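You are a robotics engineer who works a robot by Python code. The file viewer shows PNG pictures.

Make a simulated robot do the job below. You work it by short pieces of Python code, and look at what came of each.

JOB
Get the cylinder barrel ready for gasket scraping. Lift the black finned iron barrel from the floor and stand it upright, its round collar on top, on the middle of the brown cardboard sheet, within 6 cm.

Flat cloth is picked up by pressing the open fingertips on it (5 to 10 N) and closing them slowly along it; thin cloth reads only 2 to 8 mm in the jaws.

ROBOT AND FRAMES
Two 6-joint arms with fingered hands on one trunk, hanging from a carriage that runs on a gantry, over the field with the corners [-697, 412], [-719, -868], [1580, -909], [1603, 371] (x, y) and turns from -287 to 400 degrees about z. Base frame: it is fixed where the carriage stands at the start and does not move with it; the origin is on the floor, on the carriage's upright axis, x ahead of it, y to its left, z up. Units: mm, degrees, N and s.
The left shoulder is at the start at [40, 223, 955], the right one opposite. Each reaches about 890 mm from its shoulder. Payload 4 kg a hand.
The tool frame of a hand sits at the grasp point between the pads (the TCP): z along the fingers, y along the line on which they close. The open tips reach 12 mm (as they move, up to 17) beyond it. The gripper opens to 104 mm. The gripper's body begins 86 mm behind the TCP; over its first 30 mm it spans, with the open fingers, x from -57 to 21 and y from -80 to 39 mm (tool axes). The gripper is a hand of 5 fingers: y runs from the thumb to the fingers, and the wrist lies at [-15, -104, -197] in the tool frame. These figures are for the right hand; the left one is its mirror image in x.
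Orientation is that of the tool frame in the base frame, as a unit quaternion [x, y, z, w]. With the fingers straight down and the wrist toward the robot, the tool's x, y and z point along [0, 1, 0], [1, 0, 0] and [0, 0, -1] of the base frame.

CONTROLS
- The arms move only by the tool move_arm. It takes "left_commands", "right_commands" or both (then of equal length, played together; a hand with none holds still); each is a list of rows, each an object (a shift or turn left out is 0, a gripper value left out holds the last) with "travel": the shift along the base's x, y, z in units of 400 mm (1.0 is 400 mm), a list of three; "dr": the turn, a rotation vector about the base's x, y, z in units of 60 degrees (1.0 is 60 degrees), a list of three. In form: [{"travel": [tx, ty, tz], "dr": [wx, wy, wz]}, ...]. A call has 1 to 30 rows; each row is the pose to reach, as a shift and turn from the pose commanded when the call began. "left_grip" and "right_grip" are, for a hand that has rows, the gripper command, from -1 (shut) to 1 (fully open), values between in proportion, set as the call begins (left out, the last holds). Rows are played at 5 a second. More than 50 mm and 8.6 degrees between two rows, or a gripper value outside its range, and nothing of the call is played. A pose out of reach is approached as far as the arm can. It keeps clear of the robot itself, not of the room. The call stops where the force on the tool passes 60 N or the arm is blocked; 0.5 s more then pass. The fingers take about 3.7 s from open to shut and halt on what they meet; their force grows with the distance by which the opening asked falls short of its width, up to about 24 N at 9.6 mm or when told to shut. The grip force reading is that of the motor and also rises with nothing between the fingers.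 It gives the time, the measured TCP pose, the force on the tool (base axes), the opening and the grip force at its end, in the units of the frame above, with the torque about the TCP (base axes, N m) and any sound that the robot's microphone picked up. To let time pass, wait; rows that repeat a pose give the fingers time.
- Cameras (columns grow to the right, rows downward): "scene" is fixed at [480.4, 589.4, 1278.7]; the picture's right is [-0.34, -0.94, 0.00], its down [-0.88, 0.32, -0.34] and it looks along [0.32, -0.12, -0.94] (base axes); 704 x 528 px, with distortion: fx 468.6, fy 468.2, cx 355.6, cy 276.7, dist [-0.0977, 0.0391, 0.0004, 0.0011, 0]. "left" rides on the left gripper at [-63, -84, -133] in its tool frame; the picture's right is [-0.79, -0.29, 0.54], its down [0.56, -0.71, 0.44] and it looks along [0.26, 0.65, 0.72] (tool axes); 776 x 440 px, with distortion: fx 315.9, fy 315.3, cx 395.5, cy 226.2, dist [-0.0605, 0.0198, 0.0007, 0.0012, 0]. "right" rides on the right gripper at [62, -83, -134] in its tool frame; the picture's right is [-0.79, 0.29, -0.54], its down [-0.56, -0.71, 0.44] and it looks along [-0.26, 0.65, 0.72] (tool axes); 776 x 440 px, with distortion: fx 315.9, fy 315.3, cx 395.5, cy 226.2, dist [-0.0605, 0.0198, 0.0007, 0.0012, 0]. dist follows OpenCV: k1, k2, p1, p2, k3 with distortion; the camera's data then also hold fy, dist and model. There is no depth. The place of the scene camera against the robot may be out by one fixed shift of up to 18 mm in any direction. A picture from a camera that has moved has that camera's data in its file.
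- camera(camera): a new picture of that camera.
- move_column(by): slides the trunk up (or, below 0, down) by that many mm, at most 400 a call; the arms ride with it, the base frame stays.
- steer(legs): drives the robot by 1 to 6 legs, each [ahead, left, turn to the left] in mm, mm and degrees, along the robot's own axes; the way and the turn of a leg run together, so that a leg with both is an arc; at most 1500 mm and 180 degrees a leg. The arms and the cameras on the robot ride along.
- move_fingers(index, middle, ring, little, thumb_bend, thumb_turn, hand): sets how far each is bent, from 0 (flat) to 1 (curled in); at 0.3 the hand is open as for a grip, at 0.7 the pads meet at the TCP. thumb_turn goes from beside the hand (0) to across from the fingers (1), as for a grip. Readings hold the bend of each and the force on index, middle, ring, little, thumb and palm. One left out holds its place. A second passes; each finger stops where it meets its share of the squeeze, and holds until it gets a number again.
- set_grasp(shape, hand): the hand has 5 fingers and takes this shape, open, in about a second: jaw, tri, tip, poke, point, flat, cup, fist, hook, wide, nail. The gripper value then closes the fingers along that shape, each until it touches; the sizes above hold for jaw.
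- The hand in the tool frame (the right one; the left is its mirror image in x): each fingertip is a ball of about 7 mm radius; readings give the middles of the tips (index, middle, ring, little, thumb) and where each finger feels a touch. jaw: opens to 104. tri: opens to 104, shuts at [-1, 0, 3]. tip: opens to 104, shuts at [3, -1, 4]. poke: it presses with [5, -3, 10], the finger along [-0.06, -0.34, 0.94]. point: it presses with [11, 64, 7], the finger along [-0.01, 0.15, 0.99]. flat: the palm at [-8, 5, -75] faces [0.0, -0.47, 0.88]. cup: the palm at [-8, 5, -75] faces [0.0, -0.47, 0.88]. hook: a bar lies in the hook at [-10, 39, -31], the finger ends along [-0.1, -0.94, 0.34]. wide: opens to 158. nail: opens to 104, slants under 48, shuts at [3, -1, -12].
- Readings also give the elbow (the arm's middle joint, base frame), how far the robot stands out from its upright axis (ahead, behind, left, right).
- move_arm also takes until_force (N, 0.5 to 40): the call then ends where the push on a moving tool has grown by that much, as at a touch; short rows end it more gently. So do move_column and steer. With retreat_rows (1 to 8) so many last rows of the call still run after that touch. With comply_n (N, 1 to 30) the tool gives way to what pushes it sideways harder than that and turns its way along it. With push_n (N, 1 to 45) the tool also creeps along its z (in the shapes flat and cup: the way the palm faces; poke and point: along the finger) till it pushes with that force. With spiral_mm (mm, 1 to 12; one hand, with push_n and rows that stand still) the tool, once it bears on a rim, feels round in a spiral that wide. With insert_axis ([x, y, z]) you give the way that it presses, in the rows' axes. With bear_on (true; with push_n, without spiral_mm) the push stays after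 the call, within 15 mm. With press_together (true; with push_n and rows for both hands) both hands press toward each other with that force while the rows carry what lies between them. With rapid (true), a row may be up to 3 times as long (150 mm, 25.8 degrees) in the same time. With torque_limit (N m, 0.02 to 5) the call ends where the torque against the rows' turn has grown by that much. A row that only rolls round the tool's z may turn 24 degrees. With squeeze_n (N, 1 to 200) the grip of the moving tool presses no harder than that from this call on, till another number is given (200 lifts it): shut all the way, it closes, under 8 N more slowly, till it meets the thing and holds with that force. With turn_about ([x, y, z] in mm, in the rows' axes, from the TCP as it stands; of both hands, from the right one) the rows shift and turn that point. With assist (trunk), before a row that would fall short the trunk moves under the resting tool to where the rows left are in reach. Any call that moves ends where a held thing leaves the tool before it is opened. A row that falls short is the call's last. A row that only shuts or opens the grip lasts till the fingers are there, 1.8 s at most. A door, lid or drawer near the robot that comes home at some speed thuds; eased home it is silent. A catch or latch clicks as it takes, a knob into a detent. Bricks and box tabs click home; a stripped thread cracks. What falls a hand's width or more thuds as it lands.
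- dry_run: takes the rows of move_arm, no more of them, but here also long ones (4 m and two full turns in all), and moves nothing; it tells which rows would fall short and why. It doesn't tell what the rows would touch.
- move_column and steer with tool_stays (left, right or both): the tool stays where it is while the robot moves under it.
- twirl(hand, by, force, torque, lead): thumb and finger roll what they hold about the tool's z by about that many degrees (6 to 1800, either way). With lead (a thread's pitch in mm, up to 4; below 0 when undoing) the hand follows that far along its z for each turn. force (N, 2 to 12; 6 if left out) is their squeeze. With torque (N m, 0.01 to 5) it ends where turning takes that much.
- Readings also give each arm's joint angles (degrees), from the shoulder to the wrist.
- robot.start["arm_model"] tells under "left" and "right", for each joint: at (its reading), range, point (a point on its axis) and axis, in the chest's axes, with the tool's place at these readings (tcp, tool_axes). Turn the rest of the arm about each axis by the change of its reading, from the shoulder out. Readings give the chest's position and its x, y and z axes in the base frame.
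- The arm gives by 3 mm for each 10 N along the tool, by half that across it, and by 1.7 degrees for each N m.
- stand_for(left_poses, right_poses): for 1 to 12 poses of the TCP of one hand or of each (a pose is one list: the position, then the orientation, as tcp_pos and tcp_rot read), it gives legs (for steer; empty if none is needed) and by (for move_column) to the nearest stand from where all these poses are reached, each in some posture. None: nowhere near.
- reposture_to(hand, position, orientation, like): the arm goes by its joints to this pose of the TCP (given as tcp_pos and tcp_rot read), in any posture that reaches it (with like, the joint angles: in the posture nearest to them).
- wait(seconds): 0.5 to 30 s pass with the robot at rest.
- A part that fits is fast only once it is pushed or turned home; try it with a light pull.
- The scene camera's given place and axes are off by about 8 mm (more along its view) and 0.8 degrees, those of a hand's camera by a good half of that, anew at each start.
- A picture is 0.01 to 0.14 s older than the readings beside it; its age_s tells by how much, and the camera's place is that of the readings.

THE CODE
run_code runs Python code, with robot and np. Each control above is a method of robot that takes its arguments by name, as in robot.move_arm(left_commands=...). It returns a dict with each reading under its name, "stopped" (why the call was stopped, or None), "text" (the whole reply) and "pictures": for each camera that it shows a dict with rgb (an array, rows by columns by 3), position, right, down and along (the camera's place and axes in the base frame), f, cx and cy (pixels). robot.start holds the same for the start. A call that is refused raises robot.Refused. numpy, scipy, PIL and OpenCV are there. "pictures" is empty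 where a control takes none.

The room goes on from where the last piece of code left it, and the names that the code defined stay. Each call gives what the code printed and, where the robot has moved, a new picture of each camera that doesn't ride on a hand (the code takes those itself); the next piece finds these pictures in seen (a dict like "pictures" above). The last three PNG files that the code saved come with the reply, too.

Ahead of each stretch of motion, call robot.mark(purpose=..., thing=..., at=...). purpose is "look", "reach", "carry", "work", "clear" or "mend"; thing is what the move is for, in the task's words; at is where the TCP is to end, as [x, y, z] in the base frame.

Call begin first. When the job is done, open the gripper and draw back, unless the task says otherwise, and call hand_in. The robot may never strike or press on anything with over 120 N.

Request:
begin()

```text
The code runs in /workdir/runs/start0.
time: 0.0
left_tcp_pos: [257.8, 369.2, 227.8]
left_tcp_rot: [0.707, 0.707, 0.0, 0.001]
left_ft_force: [0.4, 0.1, 0.3]
left_wrist_torque: [0.02, 0.0, -0.02]
left_grip_width: 103.7
left_gripper_force: 0.0
left_shape: jaw
left_bend: [0.3, 0.3, 0.3, 0.3, 0.3, 0.98]
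left_finger forces: [0.1, 0.1, 0.1, 0.0, 0.0, 0.1]
left_fingertips: [[-11.1, 57.1, 3.1], [10.2, 59.4, 4.0], [30.6, 59.0, -0.6], [55.0, 54.6, -18.7], [0.0, -59.0, 2.0]]
left_joint angles: [-24.3, 13.1, 0.0, 77.8, 21.9, -17.0, -9.5]
left_elbow: [-69.7, 299.4, 637.8]
right_tcp_pos: [549.3, 20.2, 281.8]
right_tcp_rot: [0.707, 0.707, 0.0, -0.001]
right_ft_force: [-0.2, 0.0, -0.3]
right_wrist_torque: [0.04, 0.01, 0.02]
right_grip_width: 103.5
right_gripper_force: 0.0
right_shape: jaw
right_bend: [0.3, 0.3, 0.3, 0.3, 0.3, 0.98]
right_finger forces: [0.0, 0.0, 0.1, 0.0, 0.0, 0.0]
right_fingertips: [[10.6, 58.4, 2.7], [-9.7, 58.9, 4.0], [-31.0, 58.8, 0.3], [-55.5, 55.2, -17.9], [0.1, -59.0, 1.7]]
right_joint angles: [35.5, -16.3, 0.0, 17.9, 133.8, 23.0, -136.6]
right_elbow: [257.8, -126.5, 703.9]
trunk travel left (down, up): [-128.0, 672.0]
robot x, y, heading: [2.6, 0.3, -0.2]
stands out: [625.0, 142.0, 432.0, 292.0]
chest position: [0.4, -0.3, 954.9]
chest axes: [[1.0, 0.0, 0.0], [0.0, 1.0, 0.0], [0.0, 0.0, 1.0]]
at 0 s; pictures: scene
```

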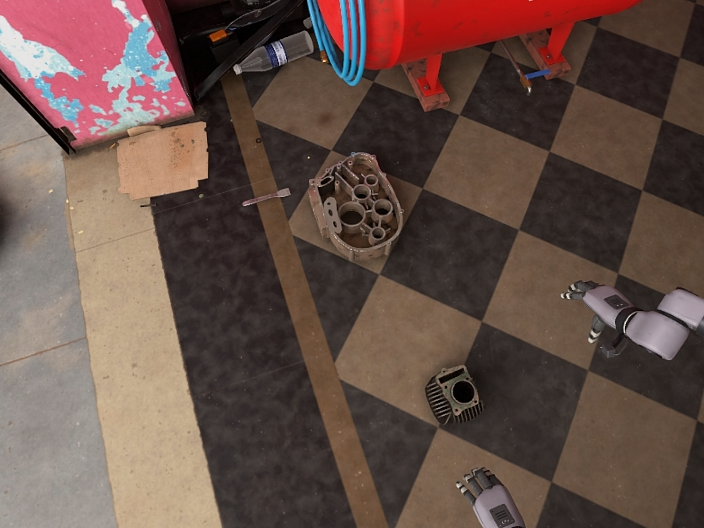

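```python
import cv2, json
from PIL import Image
print(robot.start.keys())
print({k:v for k,v in robot.start.items() if k not in('pictures','text')})
P={}
for c in ['scene','left','right']:
    r=robot.camera(camera=c)
    P[c]=r['pictures'][c]
    print(c,{k:v for k,v in P[c].items() if k!='rgb'})
Image.fromarray(P['left']['rgb']).save('l.png')
Image.fromarray(P['right']['rgb']).save('r.png')
def crop(p,x0,y0,x1,y1,s,name):
    im=Image.fromarray(p['rgb'][y0:y1,x0:x1]).resize(((x1-x0)*s,(y1-y0)*s),Image.BICUBIC); im.save(name)
crop(P['scene'],405,345,505,445,9,'b.png')
```

```text
dict_keys(['stopped', 'text', 'time', 'left_tcp_pos', 'left_tcp_rot', 'left_ft_force', 'left_wrist_torque', 'left_grip_width', 'left_gripper_force', 'left_shape', 'left_bend', 'left_finger forces', 'left_fingertips', 'left_joint angles', 'left_elbow', 'right_tcp_pos', 'right_tcp_rot', 'right_ft_force', 'right_wrist_torque', 'right_grip_width', 'right_gripper_force', 'right_shape', 'right_bend', 'right_finger forces', 'right_fingertips', 'right_joint angles', 'right_elbow', 'trunk travel left (down, up)', 'robot x, y, heading', 'stands out', 'chest position', 'chest axes', 'pictures', 'arm_model'])
{'stopped': None, 'time': 0.0, 'left_tcp_pos': [257.8, 369.2, 227.8], 'left_tcp_rot': [0.707, 0.707, 0.0, 0.001], 'left_ft_force': [0.4, 0.1, 0.3], 'left_wrist_torque': [0.02, 0.0, -0.02], 'left_grip_width': 103.7, 'left_gripper_force': 0.0, 'left_shape': 'jaw', 'left_bend': [0.3, 0.3, 0.3, 0.3, 0.3, 0.98], 'left_finger forces': [0.1, 0.1, 0.1, 0.0, 0.0, 0.1], 'left_fingertips': [[-11.1, 57.1, 3.1], [10.2, 59.4, 4.0], [30.6, 59.0, -0.6], [55.0, 54.6, -18.7], [0.0, -59.0, 2.0]], 'left_joint angles': [-24.3, 13.1, 0.0, 77.8, 21.9, -17.0, -9.5], 'left_elbow': [-69.7, 299.4, 637.8], 'right_tcp_pos': [549.3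, 20.2, 281.8], 'right_tcp_rot': [0.707, 0.707, 0.0, -0.001], 'right_ft_force': [-0.2, 0.0, -0.3], 'right_wrist_torque': [0.04, 0.01, 0.02], 'right_grip_width': 103.5, 'right_gripper_force': 0.0, 'right_shape': 'jaw', 'right_bend': [0.3, 0.3, 0.3, 0.3, 0.3, 0.98], 'right_finger forces': [0.0, 0.0, 0.1, 0.0, 0.0, 0.0], 'right_fingertips': [[10.6, 58.4, 2.7], [-9.7, 58.9, 4.0], [-31.0, 58.8, 0.3], [-55.5, 55.2, -17.9], [0.1, -59.0, 1.7]], 'right_joint angles': [35.5, -16.3, 0.0, 17.9, 133.8, 23.0, -136.6], 'right_elbow': [257.8, -126.5, 703.9], 'trunk travel left (down, up)': [-128.0, 672.0], 'robot x, y, heading': [2.6, 0.3, -0.2], 'stands out': [625.0, 142.0, 432.0, 292.0], 'chest position': [0.4, -0.3, 954.9], 'chest axes': [[1.0, 0.0, 0.0], [0.0, 1.0, 0.0], [0.0, 0.0, 1.0]], 'arm_model': {'left': {'at': [-24.34, 13.11, 0.0, 77.81, 21.86, -16.97, -9.46], 'range': [[-66.0, 170.0], [-23.0, 147.0], [0.0, 0.0], [2.0, 144.0], [-164.0, 164.0], [-115.0, 115.0], [-172.0, 172.0]], 'point': [[40.0, 152.4, 0.0], [40.0, 223.0, 0.0], [-1.5, 246.4, -91.6], [-70.6, 301.0, -317.8], [-8.7, 312.5, -399.8], [152.4, 384.3, -529.9], [185.5, 384.3, -573.9]], 'axis': [[0.0, -1.0, 0.0], [0.9111, 0.0, -0.4121], [0.0, 0.0, 0.0], [-0.0935, -0.9739, -0.2066], [-0.8058, -0.0479, 0.5903], [0.131, -0.9865, 0.0988], [-0.6021, 0.0, 0.7984]], 'slides': [False, False, False, False, False, False, False], 'tcp': [256.9, 369.3, -727.2], 'tool_axes': [[0.0002, 1.0, 0.0002], [1.0, -0.0002, 0.0003], [0.0003, 0.0002, -1.0]]}, 'right': {'at': [35.46, -16.34, 0.0, 17.94, 133.81, 22.95, -136.62], 'range': [[-66.0, 170.0], [-23.0, 147.0], [0.0, 0.0], [2.0, 144.0], [-164.0, 164.0], [-115.0, 115.0], [-172.0, 172.0]], 'point': [[40.0, -152.3, 0.0], [40.0, -223.0, 0.0], [97.4, -193.9, -80.7], [256.2, -126.1, -251.4], [315.1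, -97.1, -331.2], [444.7, 4.7, -475.7], [477.8, 4.6, -519.7]], 'axis': [[0.0, -1.0, 0.0], [-0.8145, 0.0, -0.5801], [0.0, 0.0, 0.0], [0.1633, -0.9596, -0.2292], [0.7805, 0.2677, -0.5649], [-0.5485, 0.7269, -0.4133], [0.6018, -0.0001, -0.7987]], 'slides': [False, False, False, False, False, False, False], 'tcp': [549.1, 19.6, -673.0], 'tool_axes': [[0.0001, 1.0, 0.0], [1.0, -0.0001, 0.0], [0.0, 0.0, -1.0]]}}}
scene {'position': array([ 480.4,  589.4, 1278.7]), 'right': array([-0.3406, -0.9402,  0.    ]), 'down': array([-0.8845,  0.3204, -0.3392]), 'along': array([ 0.3189, -0.1155, -0.9407]), 'f': 468.6, 'cx': 355.6, 'cy': 276.7, 'fy': 468.2, 'dist': array([-0.0977,  0.0391,  0.0004,  0.0011,  0.    ]), 'model': 'radial', 'age_s': 0.023}
left {'position': array([172.1, 307.4, 359.3]), 'right': array([-0.2873, -0.789 , -0.543 ]), 'down': array([-0.7058,  0.5577, -0.4368]), 'along': array([ 0.6475,  0.2578, -0.7172]), 'f': 315.9, 'cx': 395.5, 'cy': 226.2, 'fy': 315.3, 'dist': array([-0.0605,  0.0198,  0.0007,  0.0012,  0.    ]), 'model': 'radial', 'age_s': 0.037}
right {'position': array([466.9,  80.5, 415.8]), 'right': array([ 0.2885, -0.7878,  0.5443]), 'down': array([-0.7053, -0.5593, -0.4357]), 'along': array([ 0.6476, -0.2581, -0.7169]), 'f': 315.9, 'cx': 395.5, 'cy': 226.2, 'fy': 315.3, 'dist': array([-0.0605,  0.0198,  0.0007,  0.0012,  0.    ]), 'model': 'radial', 'age_s': 0.048}
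at 0 s; pictures: l.png, r.png, b.png
```

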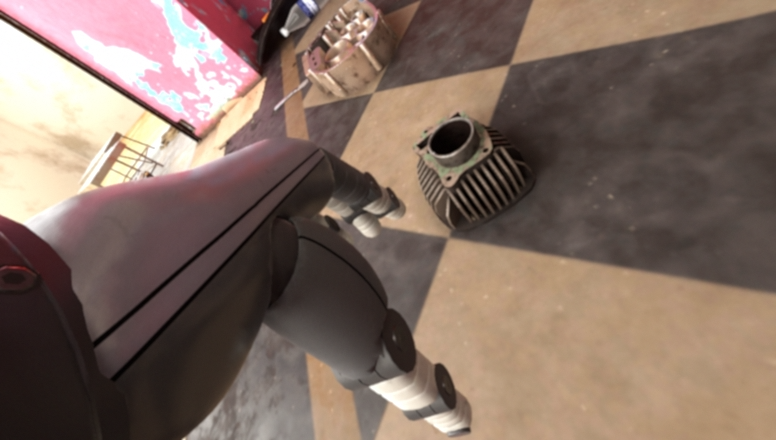

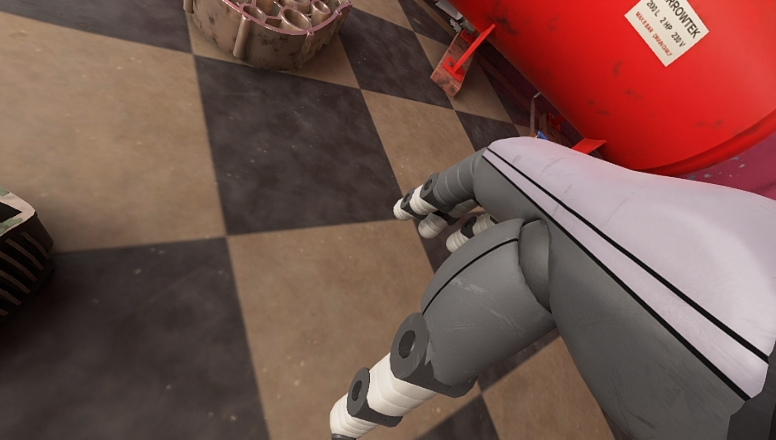

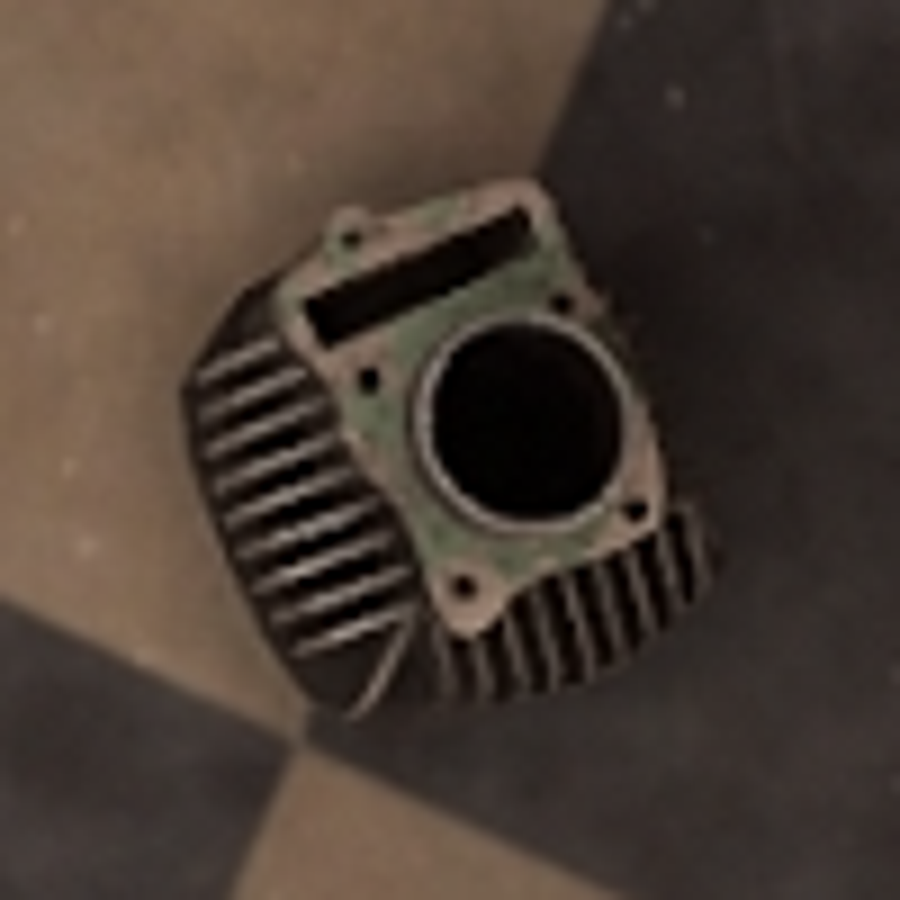

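```python
crop(P['left'],400,95,550,245,6,'b2.png')
crop(P['scene'],80,90,260,230,6,'c.png')
def ray(p,u,v):
    K=np.array([[p['f'],0,p['cx']],[0,p['fy'],p['cy']],[0,0,1.]])
    x,y=cv2.undistortPoints(np.array([[[u,v]]],float),K,np.array(p['dist'])).ravel()
    d=x*np.array(p['right'])+y*np.array(p['down'])+np.array(p['along'])
    return np.array(p['position'],float),d/np.linalg.norm(d)
def onz(p,u,v,z=0):
    o,d=ray(p,u,v); return o+d*(z-o[2])/d[2]
def proj(p,X):
    X=np.atleast_2d(X)-np.array(p['position'])
    R=np.array([p['right'],p['down'],p['along']])
    K=np.array([[p['f'],0,p['cx']],[0,p['fy'],p['cy']],[0,0,1.]])
    return cv2.projectPoints((X@R.T).astype(float),np.zeros(3),np.zeros(3),K,np.array(p['dist']))[0].reshape(-1,2)
def tri(obs):
    A=np.zeros((3,3));b=np.zeros(3);rs=[]
    for p,u,v in obs:
        o,d=ray(p,u,v);M=np.eye(3)-np.outer(d,d);A+=M;b+=M@o;rs.append((o,M))
    X=np.linalg.solve(A,b)
    return X,[np.linalg.norm(M@(X-o)) for o,M in rs]
np.set_printoptions(precision=1,suppress=True)
S=P['scene'];L=P['left'];Rr=P['right']
print('collar',tri([(S,405+528/9-.5,345+420/9-.5),(L,451,136)]))
print('tile corner', onz(S,405+303/9-.5,345+737/9-.5), onz(L,448.5,237.5))
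print('tile corner', onz(S,482,321), onz(L,511,64), onz(Rr,227,235))
print('tile corner', onz(S,380,275), onz(L,373,93), onz(Rr,194,55))
for uv in [(117,141),(205,121),(208,179),(122,201)]:
    print(onz(S,*uv))
```

```text
collar (array([505.8, 289.9,  72.5]), [np.float64(0.1352371328697006), np.float64(0.13523713286981512)])
tile corner [446.4 371.1   0. ] [422.3 370.7   0. ]
tile corner [667.2 142.2   0. ] [646.8 135.6   0. ] [658. 143.   0.]
tile corner [894.7 364.    0. ] [881.6 363.3   0. ] [893.8 370.4  -0. ]
[1643.4 1021.4    0. ]
[1613.2  720.3    0. ]
[1385.7  762.     0. ]
[1406.3 1041.9    0. ]
at 0 s; pictures: b2.png, c.png
```

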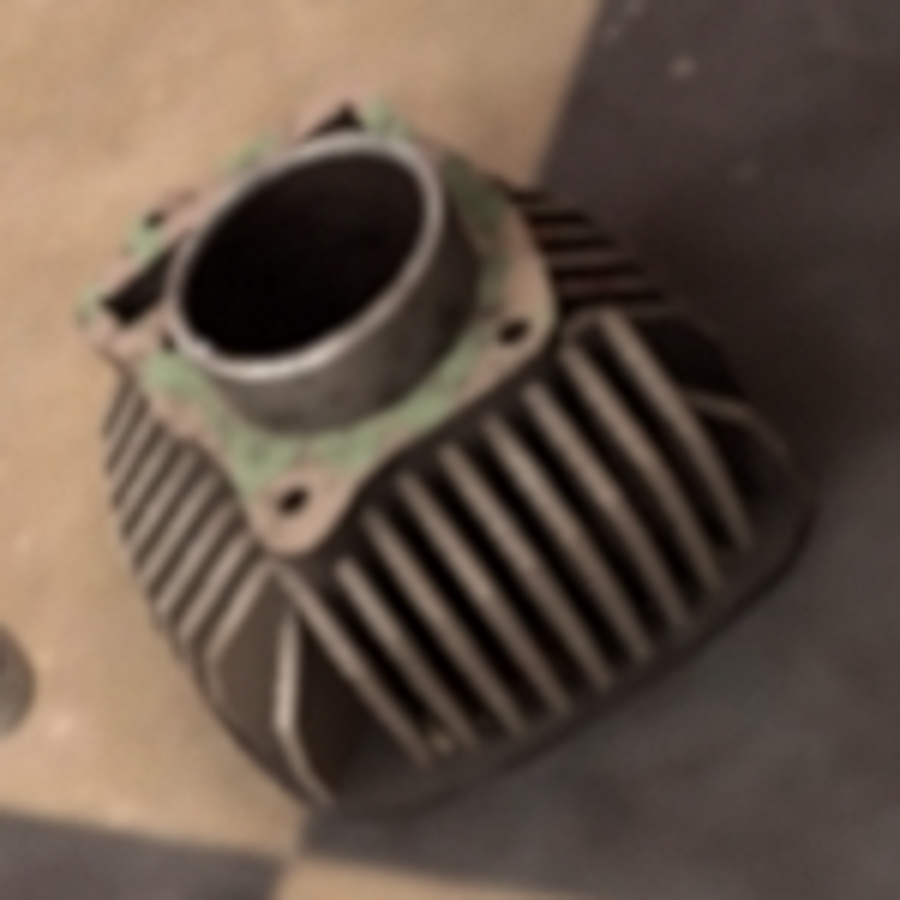

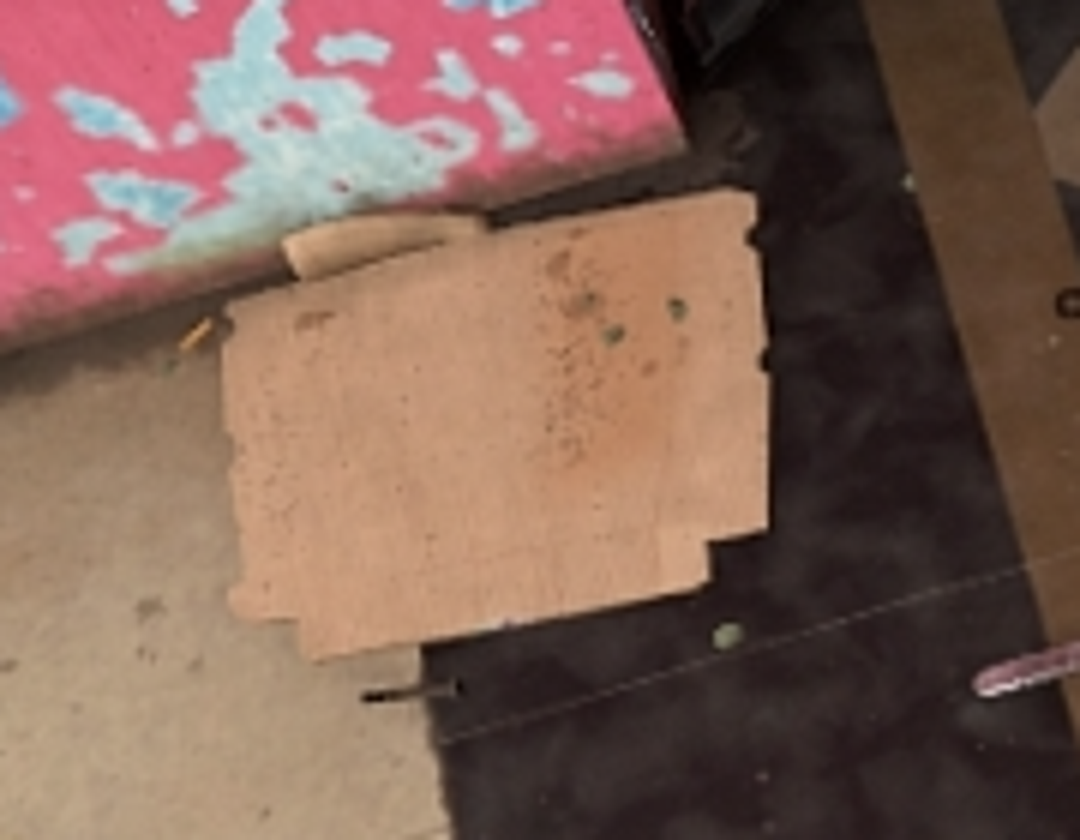

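```python
def avg(c,n=6):
    ps=[robot.camera(camera=c)['pictures'][c] for _ in range(n)]
    p=dict(ps[-1]); p['rgb']=np.mean([q['rgb'].astype(float) for q in ps],0).round().astype(np.uint8); return p
S=avg('scene');L=avg('left');Rr=avg('right')
def sub(p,u,v,w=5):
    g=cv2.cvtColor(p['rgb'],cv2.COLOR_RGB2GRAY).astype(np.float32)
    c=np.array([[[u,v]]],np.float32)
    cv2.cornerSubPix(g,c,(w,w),(-1,-1),(3,50,0.001)); return c.ravel()
for p,uv in [(S,(438,426)),(L,(448.5,237.5)),(S,(482,321)),(L,(511,64)),(Rr,(227,235)),(S,(380,275)),(L,(373,93)),(Rr,(194,55)),(S,(520,230)),(Rr,(360,89)),(S,(588,371)),(S,(551,482)),(S,(619,274)),(Rr,(454,109))]:
    c=sub(p,*uv); print(uv,c,onz(p,*c))
def tool2base(r,h,X):
    from scipy.spatial.transform import Rotation as Rot
    return Rot.from_quat(r[h+'_tcp_rot']).apply(X)+np.array(r[h+'_tcp_pos'])
from scipy.spatial.transform import Rotation as Rot
def overlay(p,pts,x0,y0,x1,y1,s,name,gamma=1.0):
    a=(255*(p['rgb'][y0:y1,x0:x1]/255.)**gamma).astype(np.uint8)
    im=np.array(Image.fromarray(a).resize(((x1-x0)*s,(y1-y0)*s),Image.BICUBIC))
    if len(pts):
        for u,v in proj(p,np.array(pts)):
            cv2.circle(im,(int((u-x0+.5)*s),int((v-y0+.5)*s)),2,(0,255,255),-1)
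    Image.fromarray(im).save(name)
st=robot.start
overlay(S,tool2base(st,'left',st['left_fingertips']),440,450,540,528,9,'a1.png')
overlay(S,tool2base(st,'right',st['right_fingertips']),545,265,645,365,9,'a2.png')
overlay(Rr,[],0,170,100,330,6,'a3.png',0.6)
```

```text
(438, 426) [438.5 426.8] [445.2 370.5   0. ]
(448.5, 237.5) [448.9 237.6] [421.8 370.3   0. ]
(482, 321) [481.3 321.1] [667.7 144.2   0. ]
(511, 64) [509.2  64.4] [648.8 137.8   0. ]
(227, 235) [226.  235.7] [656.5 143.4   0. ]
(380, 275) [378.9 274. ] [898.8 366.    0. ]
(373, 93) [373.4  92.4] [882.6 361.9   0. ]
(194, 55) [192.6  53.7] [894.4 373.3   0. ]
(520, 230) [518.5 229.4] [889.3 -86.3   0. ]
(360, 89) [359.7  88.5] [1123.5  137.1    0. ]
(588, 371) [587.7 370. ] [436.6 -78.    0. ]
(551, 482) [551.1 481.6] [215.1 150.8   0. ]
(619, 274) [617.7 273.2] [ 658.  -307.5    0. ]
(454, 109) [453.8 109.5] [1353.7  -99.3    0. ]
at 0 s; pictures: a1.png, a2.png, a3.png
```

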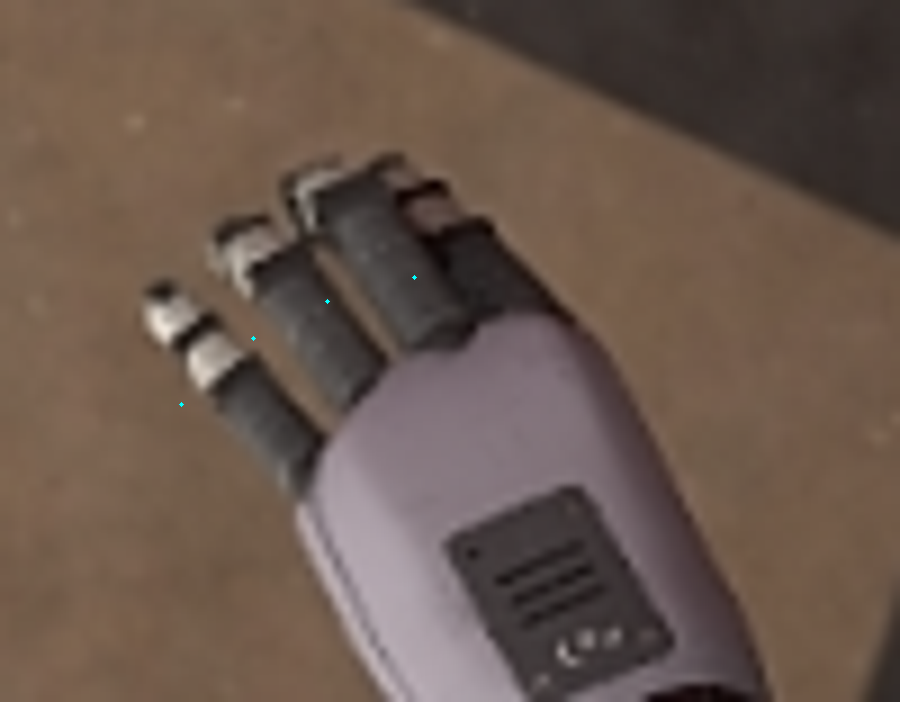

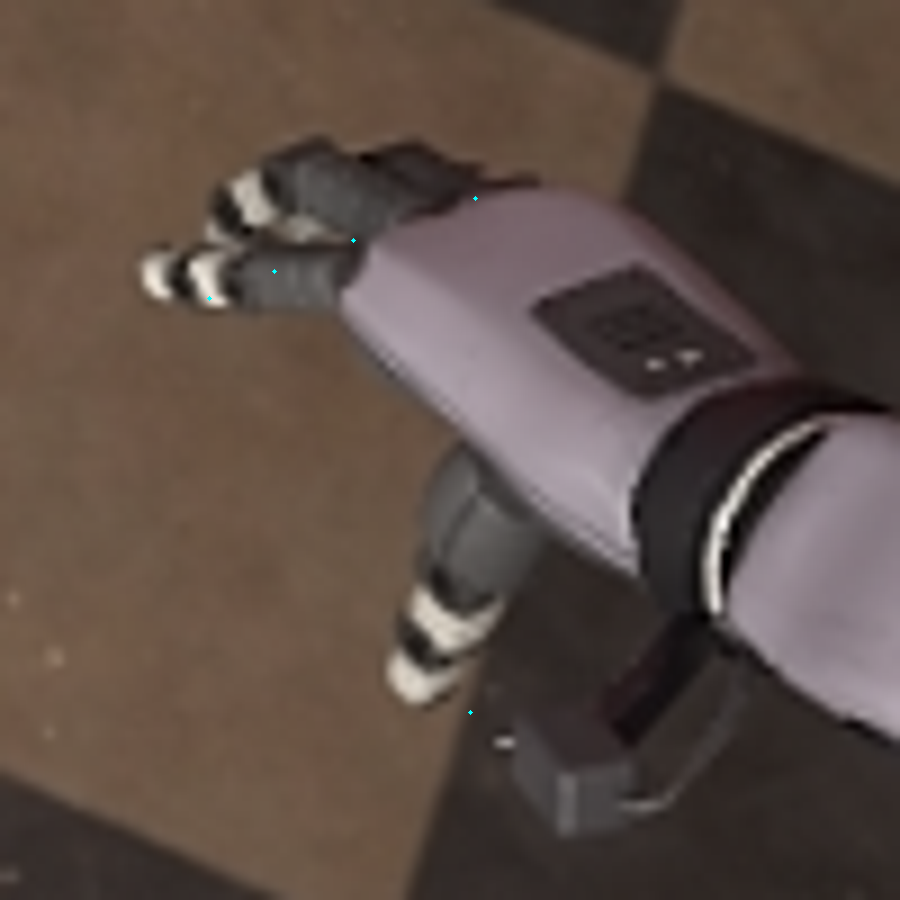

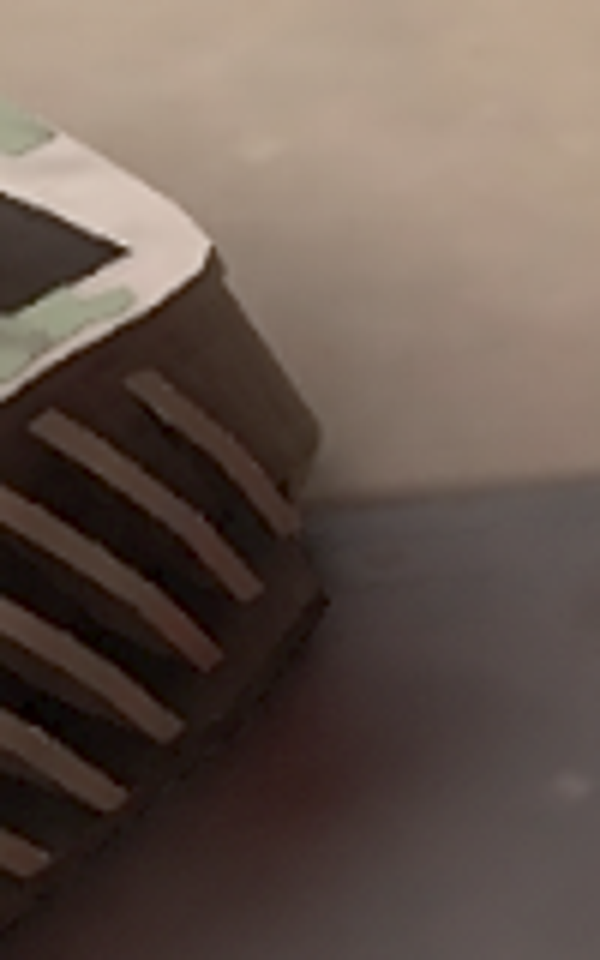

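```python
from scipy.optimize import least_squares
# grid index: origin at corner (667,144); e1 -> (+231,+222), e2 -> (-222,+229)
gobs=[('S',(438,426),0,1),('L',(448.5,237.5),0,1),('S',(482,321),0,0),('L',(511,64),0,0),('R',(227,235),0,0),('S',(380,275),1,0),('L',(373,93),1,0),('R',(194,55),1,0),('S',(520,230),0,-1),('R',(360,89),1,-1),('S',(588,371),-1,0),('S',(551,482),-1,1),('S',(619,274),-1,-1),('R',(454,109),1,-2),('S',(423,188),1,-1),('S',(460,115),1,-2),('S',(550,151),0,-2),('S',(642,190),-1,-2),('S',(576,85),0,-3),('S',(331,151),2,-1),('S',(373,82),2,-2),('S',(663,119),-1,-3)]
C0={'S':S,'L':L,'R':Rr}
gobs=[(c,sub(C0[c],*uv),i,j) for c,uv,i,j in gobs]
def cs(u,v): return (405+u/9-.5,345+v/9-.5)
def cl(u,v): return (400+u/6-.5,95+v/6-.5)
def cr(u,v): return (0+u/6-.5,170+v/6-.5)
feat={'h1':[('S',cs(463,586)),('L',cl(292,500))],'h2':[('S',cs(636,510)),('L',cl(513,331))],
 'ear':[('S',cs(350,238)),('L',cl(153,216))],
 'slotR':[('S',cs(523,203)),('L',cl(352,103)),('R',cr(132,250))],
 'slotL':[('S',cs(302,302)),('L',cl(98,303))],
 'collar':[('S',cs(527,421)),('L',cl(307,255))]}
tips=[('S',(545+413/9-.5,265+680/9-.5),tool2base(st,'right',st['right_fingertips'][4])),('S',(545+158/9-.5,265+273/9-.5),tool2base(st,'right',st['right_fingertips'][0]))]
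def adj(p,x):
    q=dict(p);R=Rot.from_rotvec(np.radians(x[3:6]))
    q['position']=np.array(p['position'])+x[:3]
    for k in('right','down','along'): q[k]=R.apply(p[k])
    return q
fk=list(feat)
def res(x,verbose=False):
    C={c:adj(C0[c],x[6*i:6*i+6]) for i,c in enumerate('SLR')}
    r=list(x[0:3]/12)+list(x[3:6]/.5)+list(x[6:9]/3)+list(x[9:12]/.3)+list(x[12:15]/3)+list(x[15:18]/.3)
    ox,oy,a,pt=x[18:22];a=np.radians(a)
    e1=pt*np.array([np.cos(a),np.sin(a),0]);e2=pt*np.array([-np.sin(a),np.cos(a),0])
    for c,uv,i,j in gobs:
        e=proj(C[c],np.array([ox,oy,0])+i*e1+j*e2)[0]-uv; r+=list(e/.4)
        if verbose: print(c,i,j,e)
    for n,k in enumerate(fk):
        for c,uv in feat[k]:
            e=proj(C[c],x[22+3*n:25+3*n])[0]-uv; r+=list(e/.6)
            if verbose: print(k,c,e)
    for c,uv,X in tips:
        e=proj(C[c],X)[0]-uv; r+=list(e/1.5)
        if verbose: print('tip',e)
    return np.array(r)
x0=np.r_[np.zeros(18),655,140,44,320,np.tile([500,290,70],len(fk))]
sol=least_squares(res,x0,loss='soft_l1',x_scale='jac');x=sol.x
np.set_printoptions(precision=2,suppress=True)
res(x,True);print(x[:18].reshape(3,6),x[18:22])
for n,k in enumerate(fk): print(k,x[22+3*n:25+3*n])
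Sa,La,Ra=[adj(C0[c],x[6*i:6*i+6]) for i,c in enumerate('SLR')]
```

```text
S 0 1 [-1.    0.51]
L 0 1 [-0.2  -0.12]
S 0 0 [ 0.34 -0.02]
L 0 0 [ 0.39 -0.  ]
R 0 0 [ 0.07 -0.16]
S 1 0 [0.2 0.1]
L 1 0 [-0.11  0.45]
R 1 0 [-0.24  0.05]
S 0 -1 [-0.01 -0.06]
R 1 -1 [0.08 0.03]
S -1 0 [ 0.05 -0.19]
S -1 1 [-0.08  0.32]
S -1 -1 [-0.17 -0.34]
R 1 -2 [0.04 0.14]
S 1 -1 [ 0.09 -0.16]
S 1 -2 [0.04 0.08]
S 0 -2 [0.2  0.05]
S -1 -2 [-0.18 -0.2 ]
S 0 -3 [-0.03 -0.12]
S 2 -1 [0.33 0.15]
S 2 -2 [ 0.48 -0.11]
S -1 -3 [-0.44 -0.1 ]
h1 S [-0.18  0.14]
h1 L [ 0.06 -0.09]
h2 S [-0.21  0.12]
h2 L [ 0.06 -0.08]
ear S [ 0.18 -0.12]
ear L [-0.07  0.09]
slotR S [0.13 0.26]
slotR L [-0.31 -0.  ]
slotR R [0.07 0.09]
slotL S [-0.33  0.23]
slotL L [ 0.11 -0.17]
collar S [-0.05  0.03]
collar L [ 0.02 -0.02]
tip [-0.05 -1.37]
tip [ 0.15 -0.94]
[[-16.07  10.75  19.31  -0.36   0.03   0.1 ]
 [  4.81   0.29   3.29   0.14   0.14   0.1 ]
 [  0.88  -2.67  -2.13  -0.22   0.21  -0.06]] [654.74 138.52  44.1  325.83]
h1 [453.74 324.42  71.7 ]
h2 [455.94 269.37  72.01]
ear [556.05 315.23  73.34]
slotR [547.22 263.54  71.2 ]
slotL [543.52 337.02  72.58]
collar [489.55 293.25  91.73]
at 0 s; pictures: none, as the robot has not moved
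```

```python
th=np.linspace(0,2*np.pi,40)
cc=np.array([489.55,293.25])
def circ(r,z,c=cc): return [[c[0]+r*np.cos(t),c[1]+r*np.sin(t),z] for t in th]
overlay(La,circ(31,91.7)+circ(31,72),400,95,550,245,6,'a1.png',0.7)
overlay(Sa,circ(31,91.7),405,345,505,445,9,'a2.png',0.7)
for uv in [(272,295),(340,420),(385,495),(440,620),(475,638),(530,585),(660,530),(662,470),(610,330),(540,185),(380,222)]:
    print(onz(Sa,*cs(*uv),72))
print('base')
for uv in [(330,805),(420,815),(790,570),(815,490),(690,310),(220,710),(105,470)]:
    print(onz(La,*cl(*uv),3))
def cb(u,v): return (80+u/6-.5,90+v/6-.5)
poly=np.array([onz(Sa,*cb(*uv),3) for uv in [(226,303),(490,232),(725,187),(757,195),(768,527),(708,542),(708,583),(312,662),(297,620),(232,612)]])
print(poly)
M=cv2.moments(poly[:,:2].astype(np.float32));print(M['m10']/M['m00'],M['m01']/M['m00'],cv2.minAreaRect(poly[:,:2].astype(np.float32)))
print('wall',onz(Sa,*cb(0,360)),onz(Sa,*cb(690,150)))
print('case',[onz(Sa,*uv,60) for uv in [(310,182),(362,153),(403,215),(380,255),(335,245)]])
print('scraper',onz(Sa,243,204),onz(Sa,289,191))
overlay(Sa,[],0,0,352,264,3,'a3.png',0.7)
```

```text
[548.62 343.3   72.  ]
[508.93 338.72  72.  ]
[484.98 334.86  72.  ]
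[447.49 333.85  72.  ]
[439.44 326.48  72.  ]
[447.44 305.87  72.  ]
[448.44 264.59  72.  ]
[463.65 257.1   72.  ]
[505.36 254.9   72.  ]
[550.96 257.    72.  ]
[557.25 305.46  72.  ]
base
[432.9  359.02   3.  ]
[417.01 342.65   3.  ]
[417.45 249.16   3.  ]
[431.09 234.36   3.  ]
[494.04 226.94   3.  ]
[475.11 370.93   3.  ]
[570.37 366.92   3.  ]
[[1641.61 1029.31    3.  ]
 [1634.63  875.91    3.  ]
 [1616.62  741.39    3.  ]
 [1604.43  725.25    3.  ]
 [1385.79  768.38    3.  ]
 [1388.08  801.32    3.  ]
 [1363.06  806.88    3.  ]
 [1391.34 1020.39    3.  ]
 [1420.   1023.88    3.  ]
 [1437.8  1057.23    3.  ]]
1508.5650578156183 894.4770558730379 ((1505.639404296875, 893.3084716796875), (306.9203186035156, 260.32403564453125), 82.37079620361328)
wall [1653.57 1161.23    0.  ] [1652.63  755.28    0.  ]
case [array([1219.85,  467.83,   60.  ]), array([1265.28,  282.48,   60.  ]), array([1019.64,  243.  ,   60.  ]), array([922.57, 352.94,  60.  ]), array([995.43, 463.99,  60.  ])]
scraper [1252.67  684.42    0.  ] [1247.72  534.23   -0.  ]
at 0 s; pictures: a1.png, a2.png, a3.png
```

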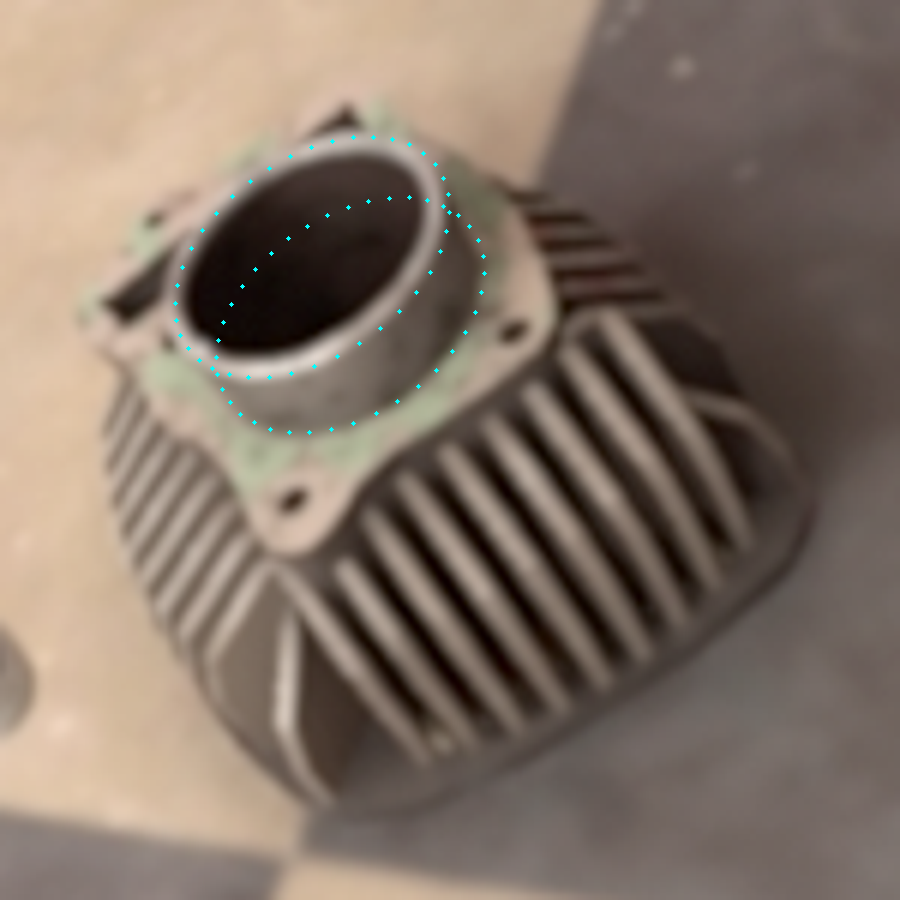

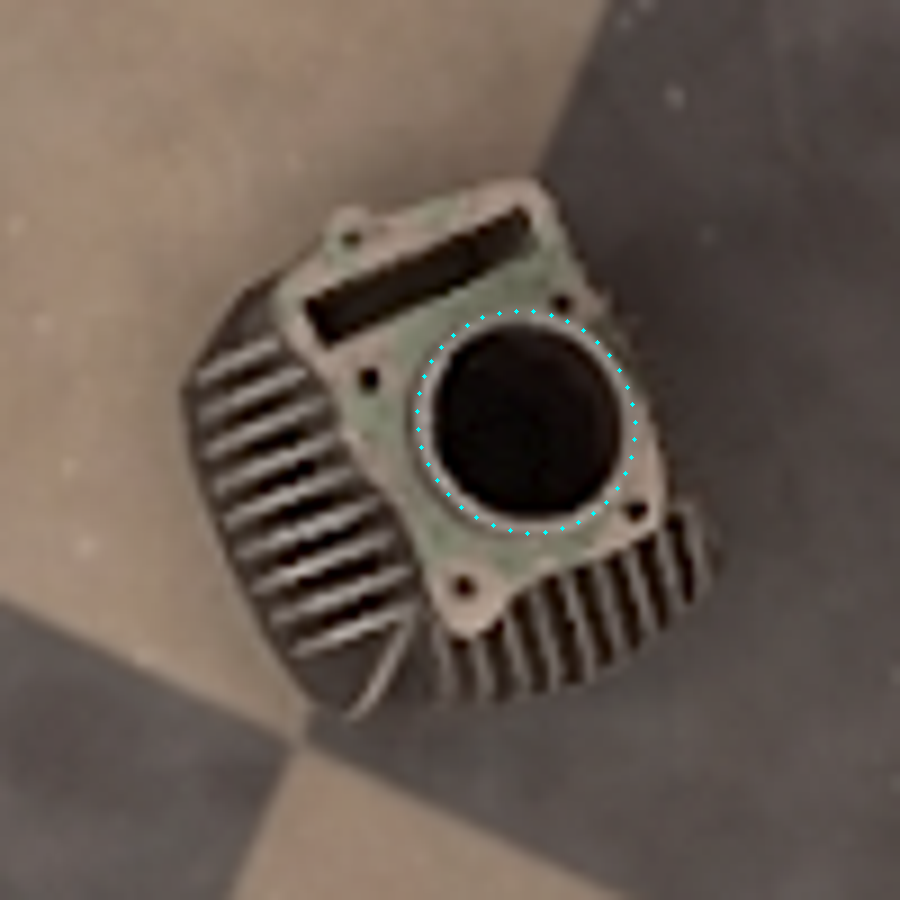

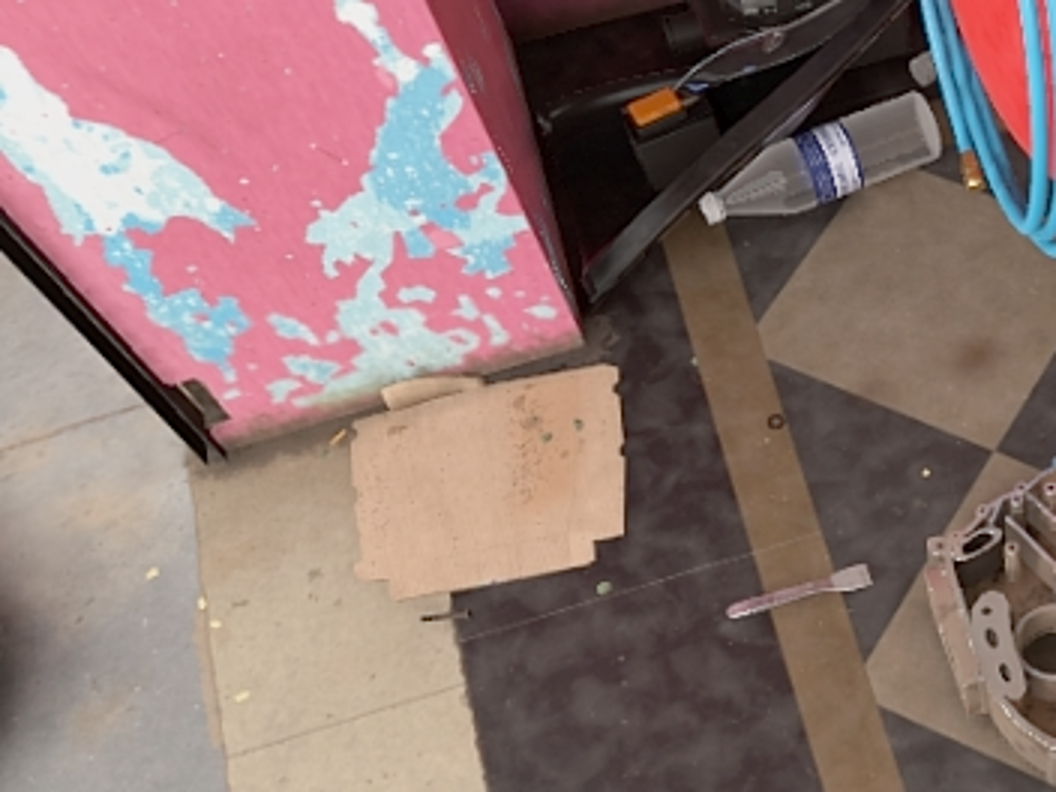

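```python
overlay(Sa,[],290,0,660,130,3,'a1.png',0.8)
overlay(Ra,[],400,0,776,190,3,'a2.png',0.8)
overlay(La,[],180,0,460,160,4,'a3.png',0.9)
for uv in [(424,112),(450,103),(548,80),(571,70),(529,93)]:
    print(uv,onz(Sa,*uv))
for uv in [(430,77),(451,97)]: print(onz(Ra,*uv))
def Q(yaw): return (Rot.from_euler('z',yaw,degrees=True)*Rot.from_quat([.70711,.70711,0,0]))
print(robot.stand_for(left_poses=[[489.5,293.3,90]+list(Q(10).as_quat())]))
for yw in (20,45,60):
    print(yw,robot.stand_for(left_poses=[[1507,894,92]+list(Q(yw).as_quat())]))
```

```text
(424, 112) [1391.84    8.27    0.  ]
(450, 103) [1398.64  -93.17    0.  ]
(548, 80) [1382.6  -477.52    0.  ]
(571, 70) [1398.49 -584.41    0.  ]
(529, 93) [1350.61 -381.43    0.  ]
[1399.81    5.      0.  ]
[1392.65  -79.86    0.  ]
{'stopped': None, 'text': 'legs: [[300.0, 75.0, 0.0]]\nby: -100.0', 'legs': [[300.0, 75.0, 0.0]], 'by': -100.0, 'pictures': {}}
20 {'stopped': None, 'text': 'legs: None\nby: None', 'legs': None, 'by': None, 'pictures': {}}
45 {'stopped': None, 'text': 'legs: [[1200.0, 374.9, 0.0], [0.0, 0.0, -15.0]]\nby: -100.0', 'legs': [[1200.0, 374.9, 0.0], [0.0, 0.0, -15.0]], 'by': -100.0, 'pictures': {}}
60 {'stopped': None, 'text': 'legs: [[1200.0, 374.9, 0.0], [0.0, 0.0, -15.0]]\nby: -100.0', 'legs': [[1200.0, 374.9, 0.0], [0.0, 0.0, -15.0]], 'by': -100.0, 'pictures': {}}
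at 0 s; pictures: scene, a1.png, a2.png, a3.png
```

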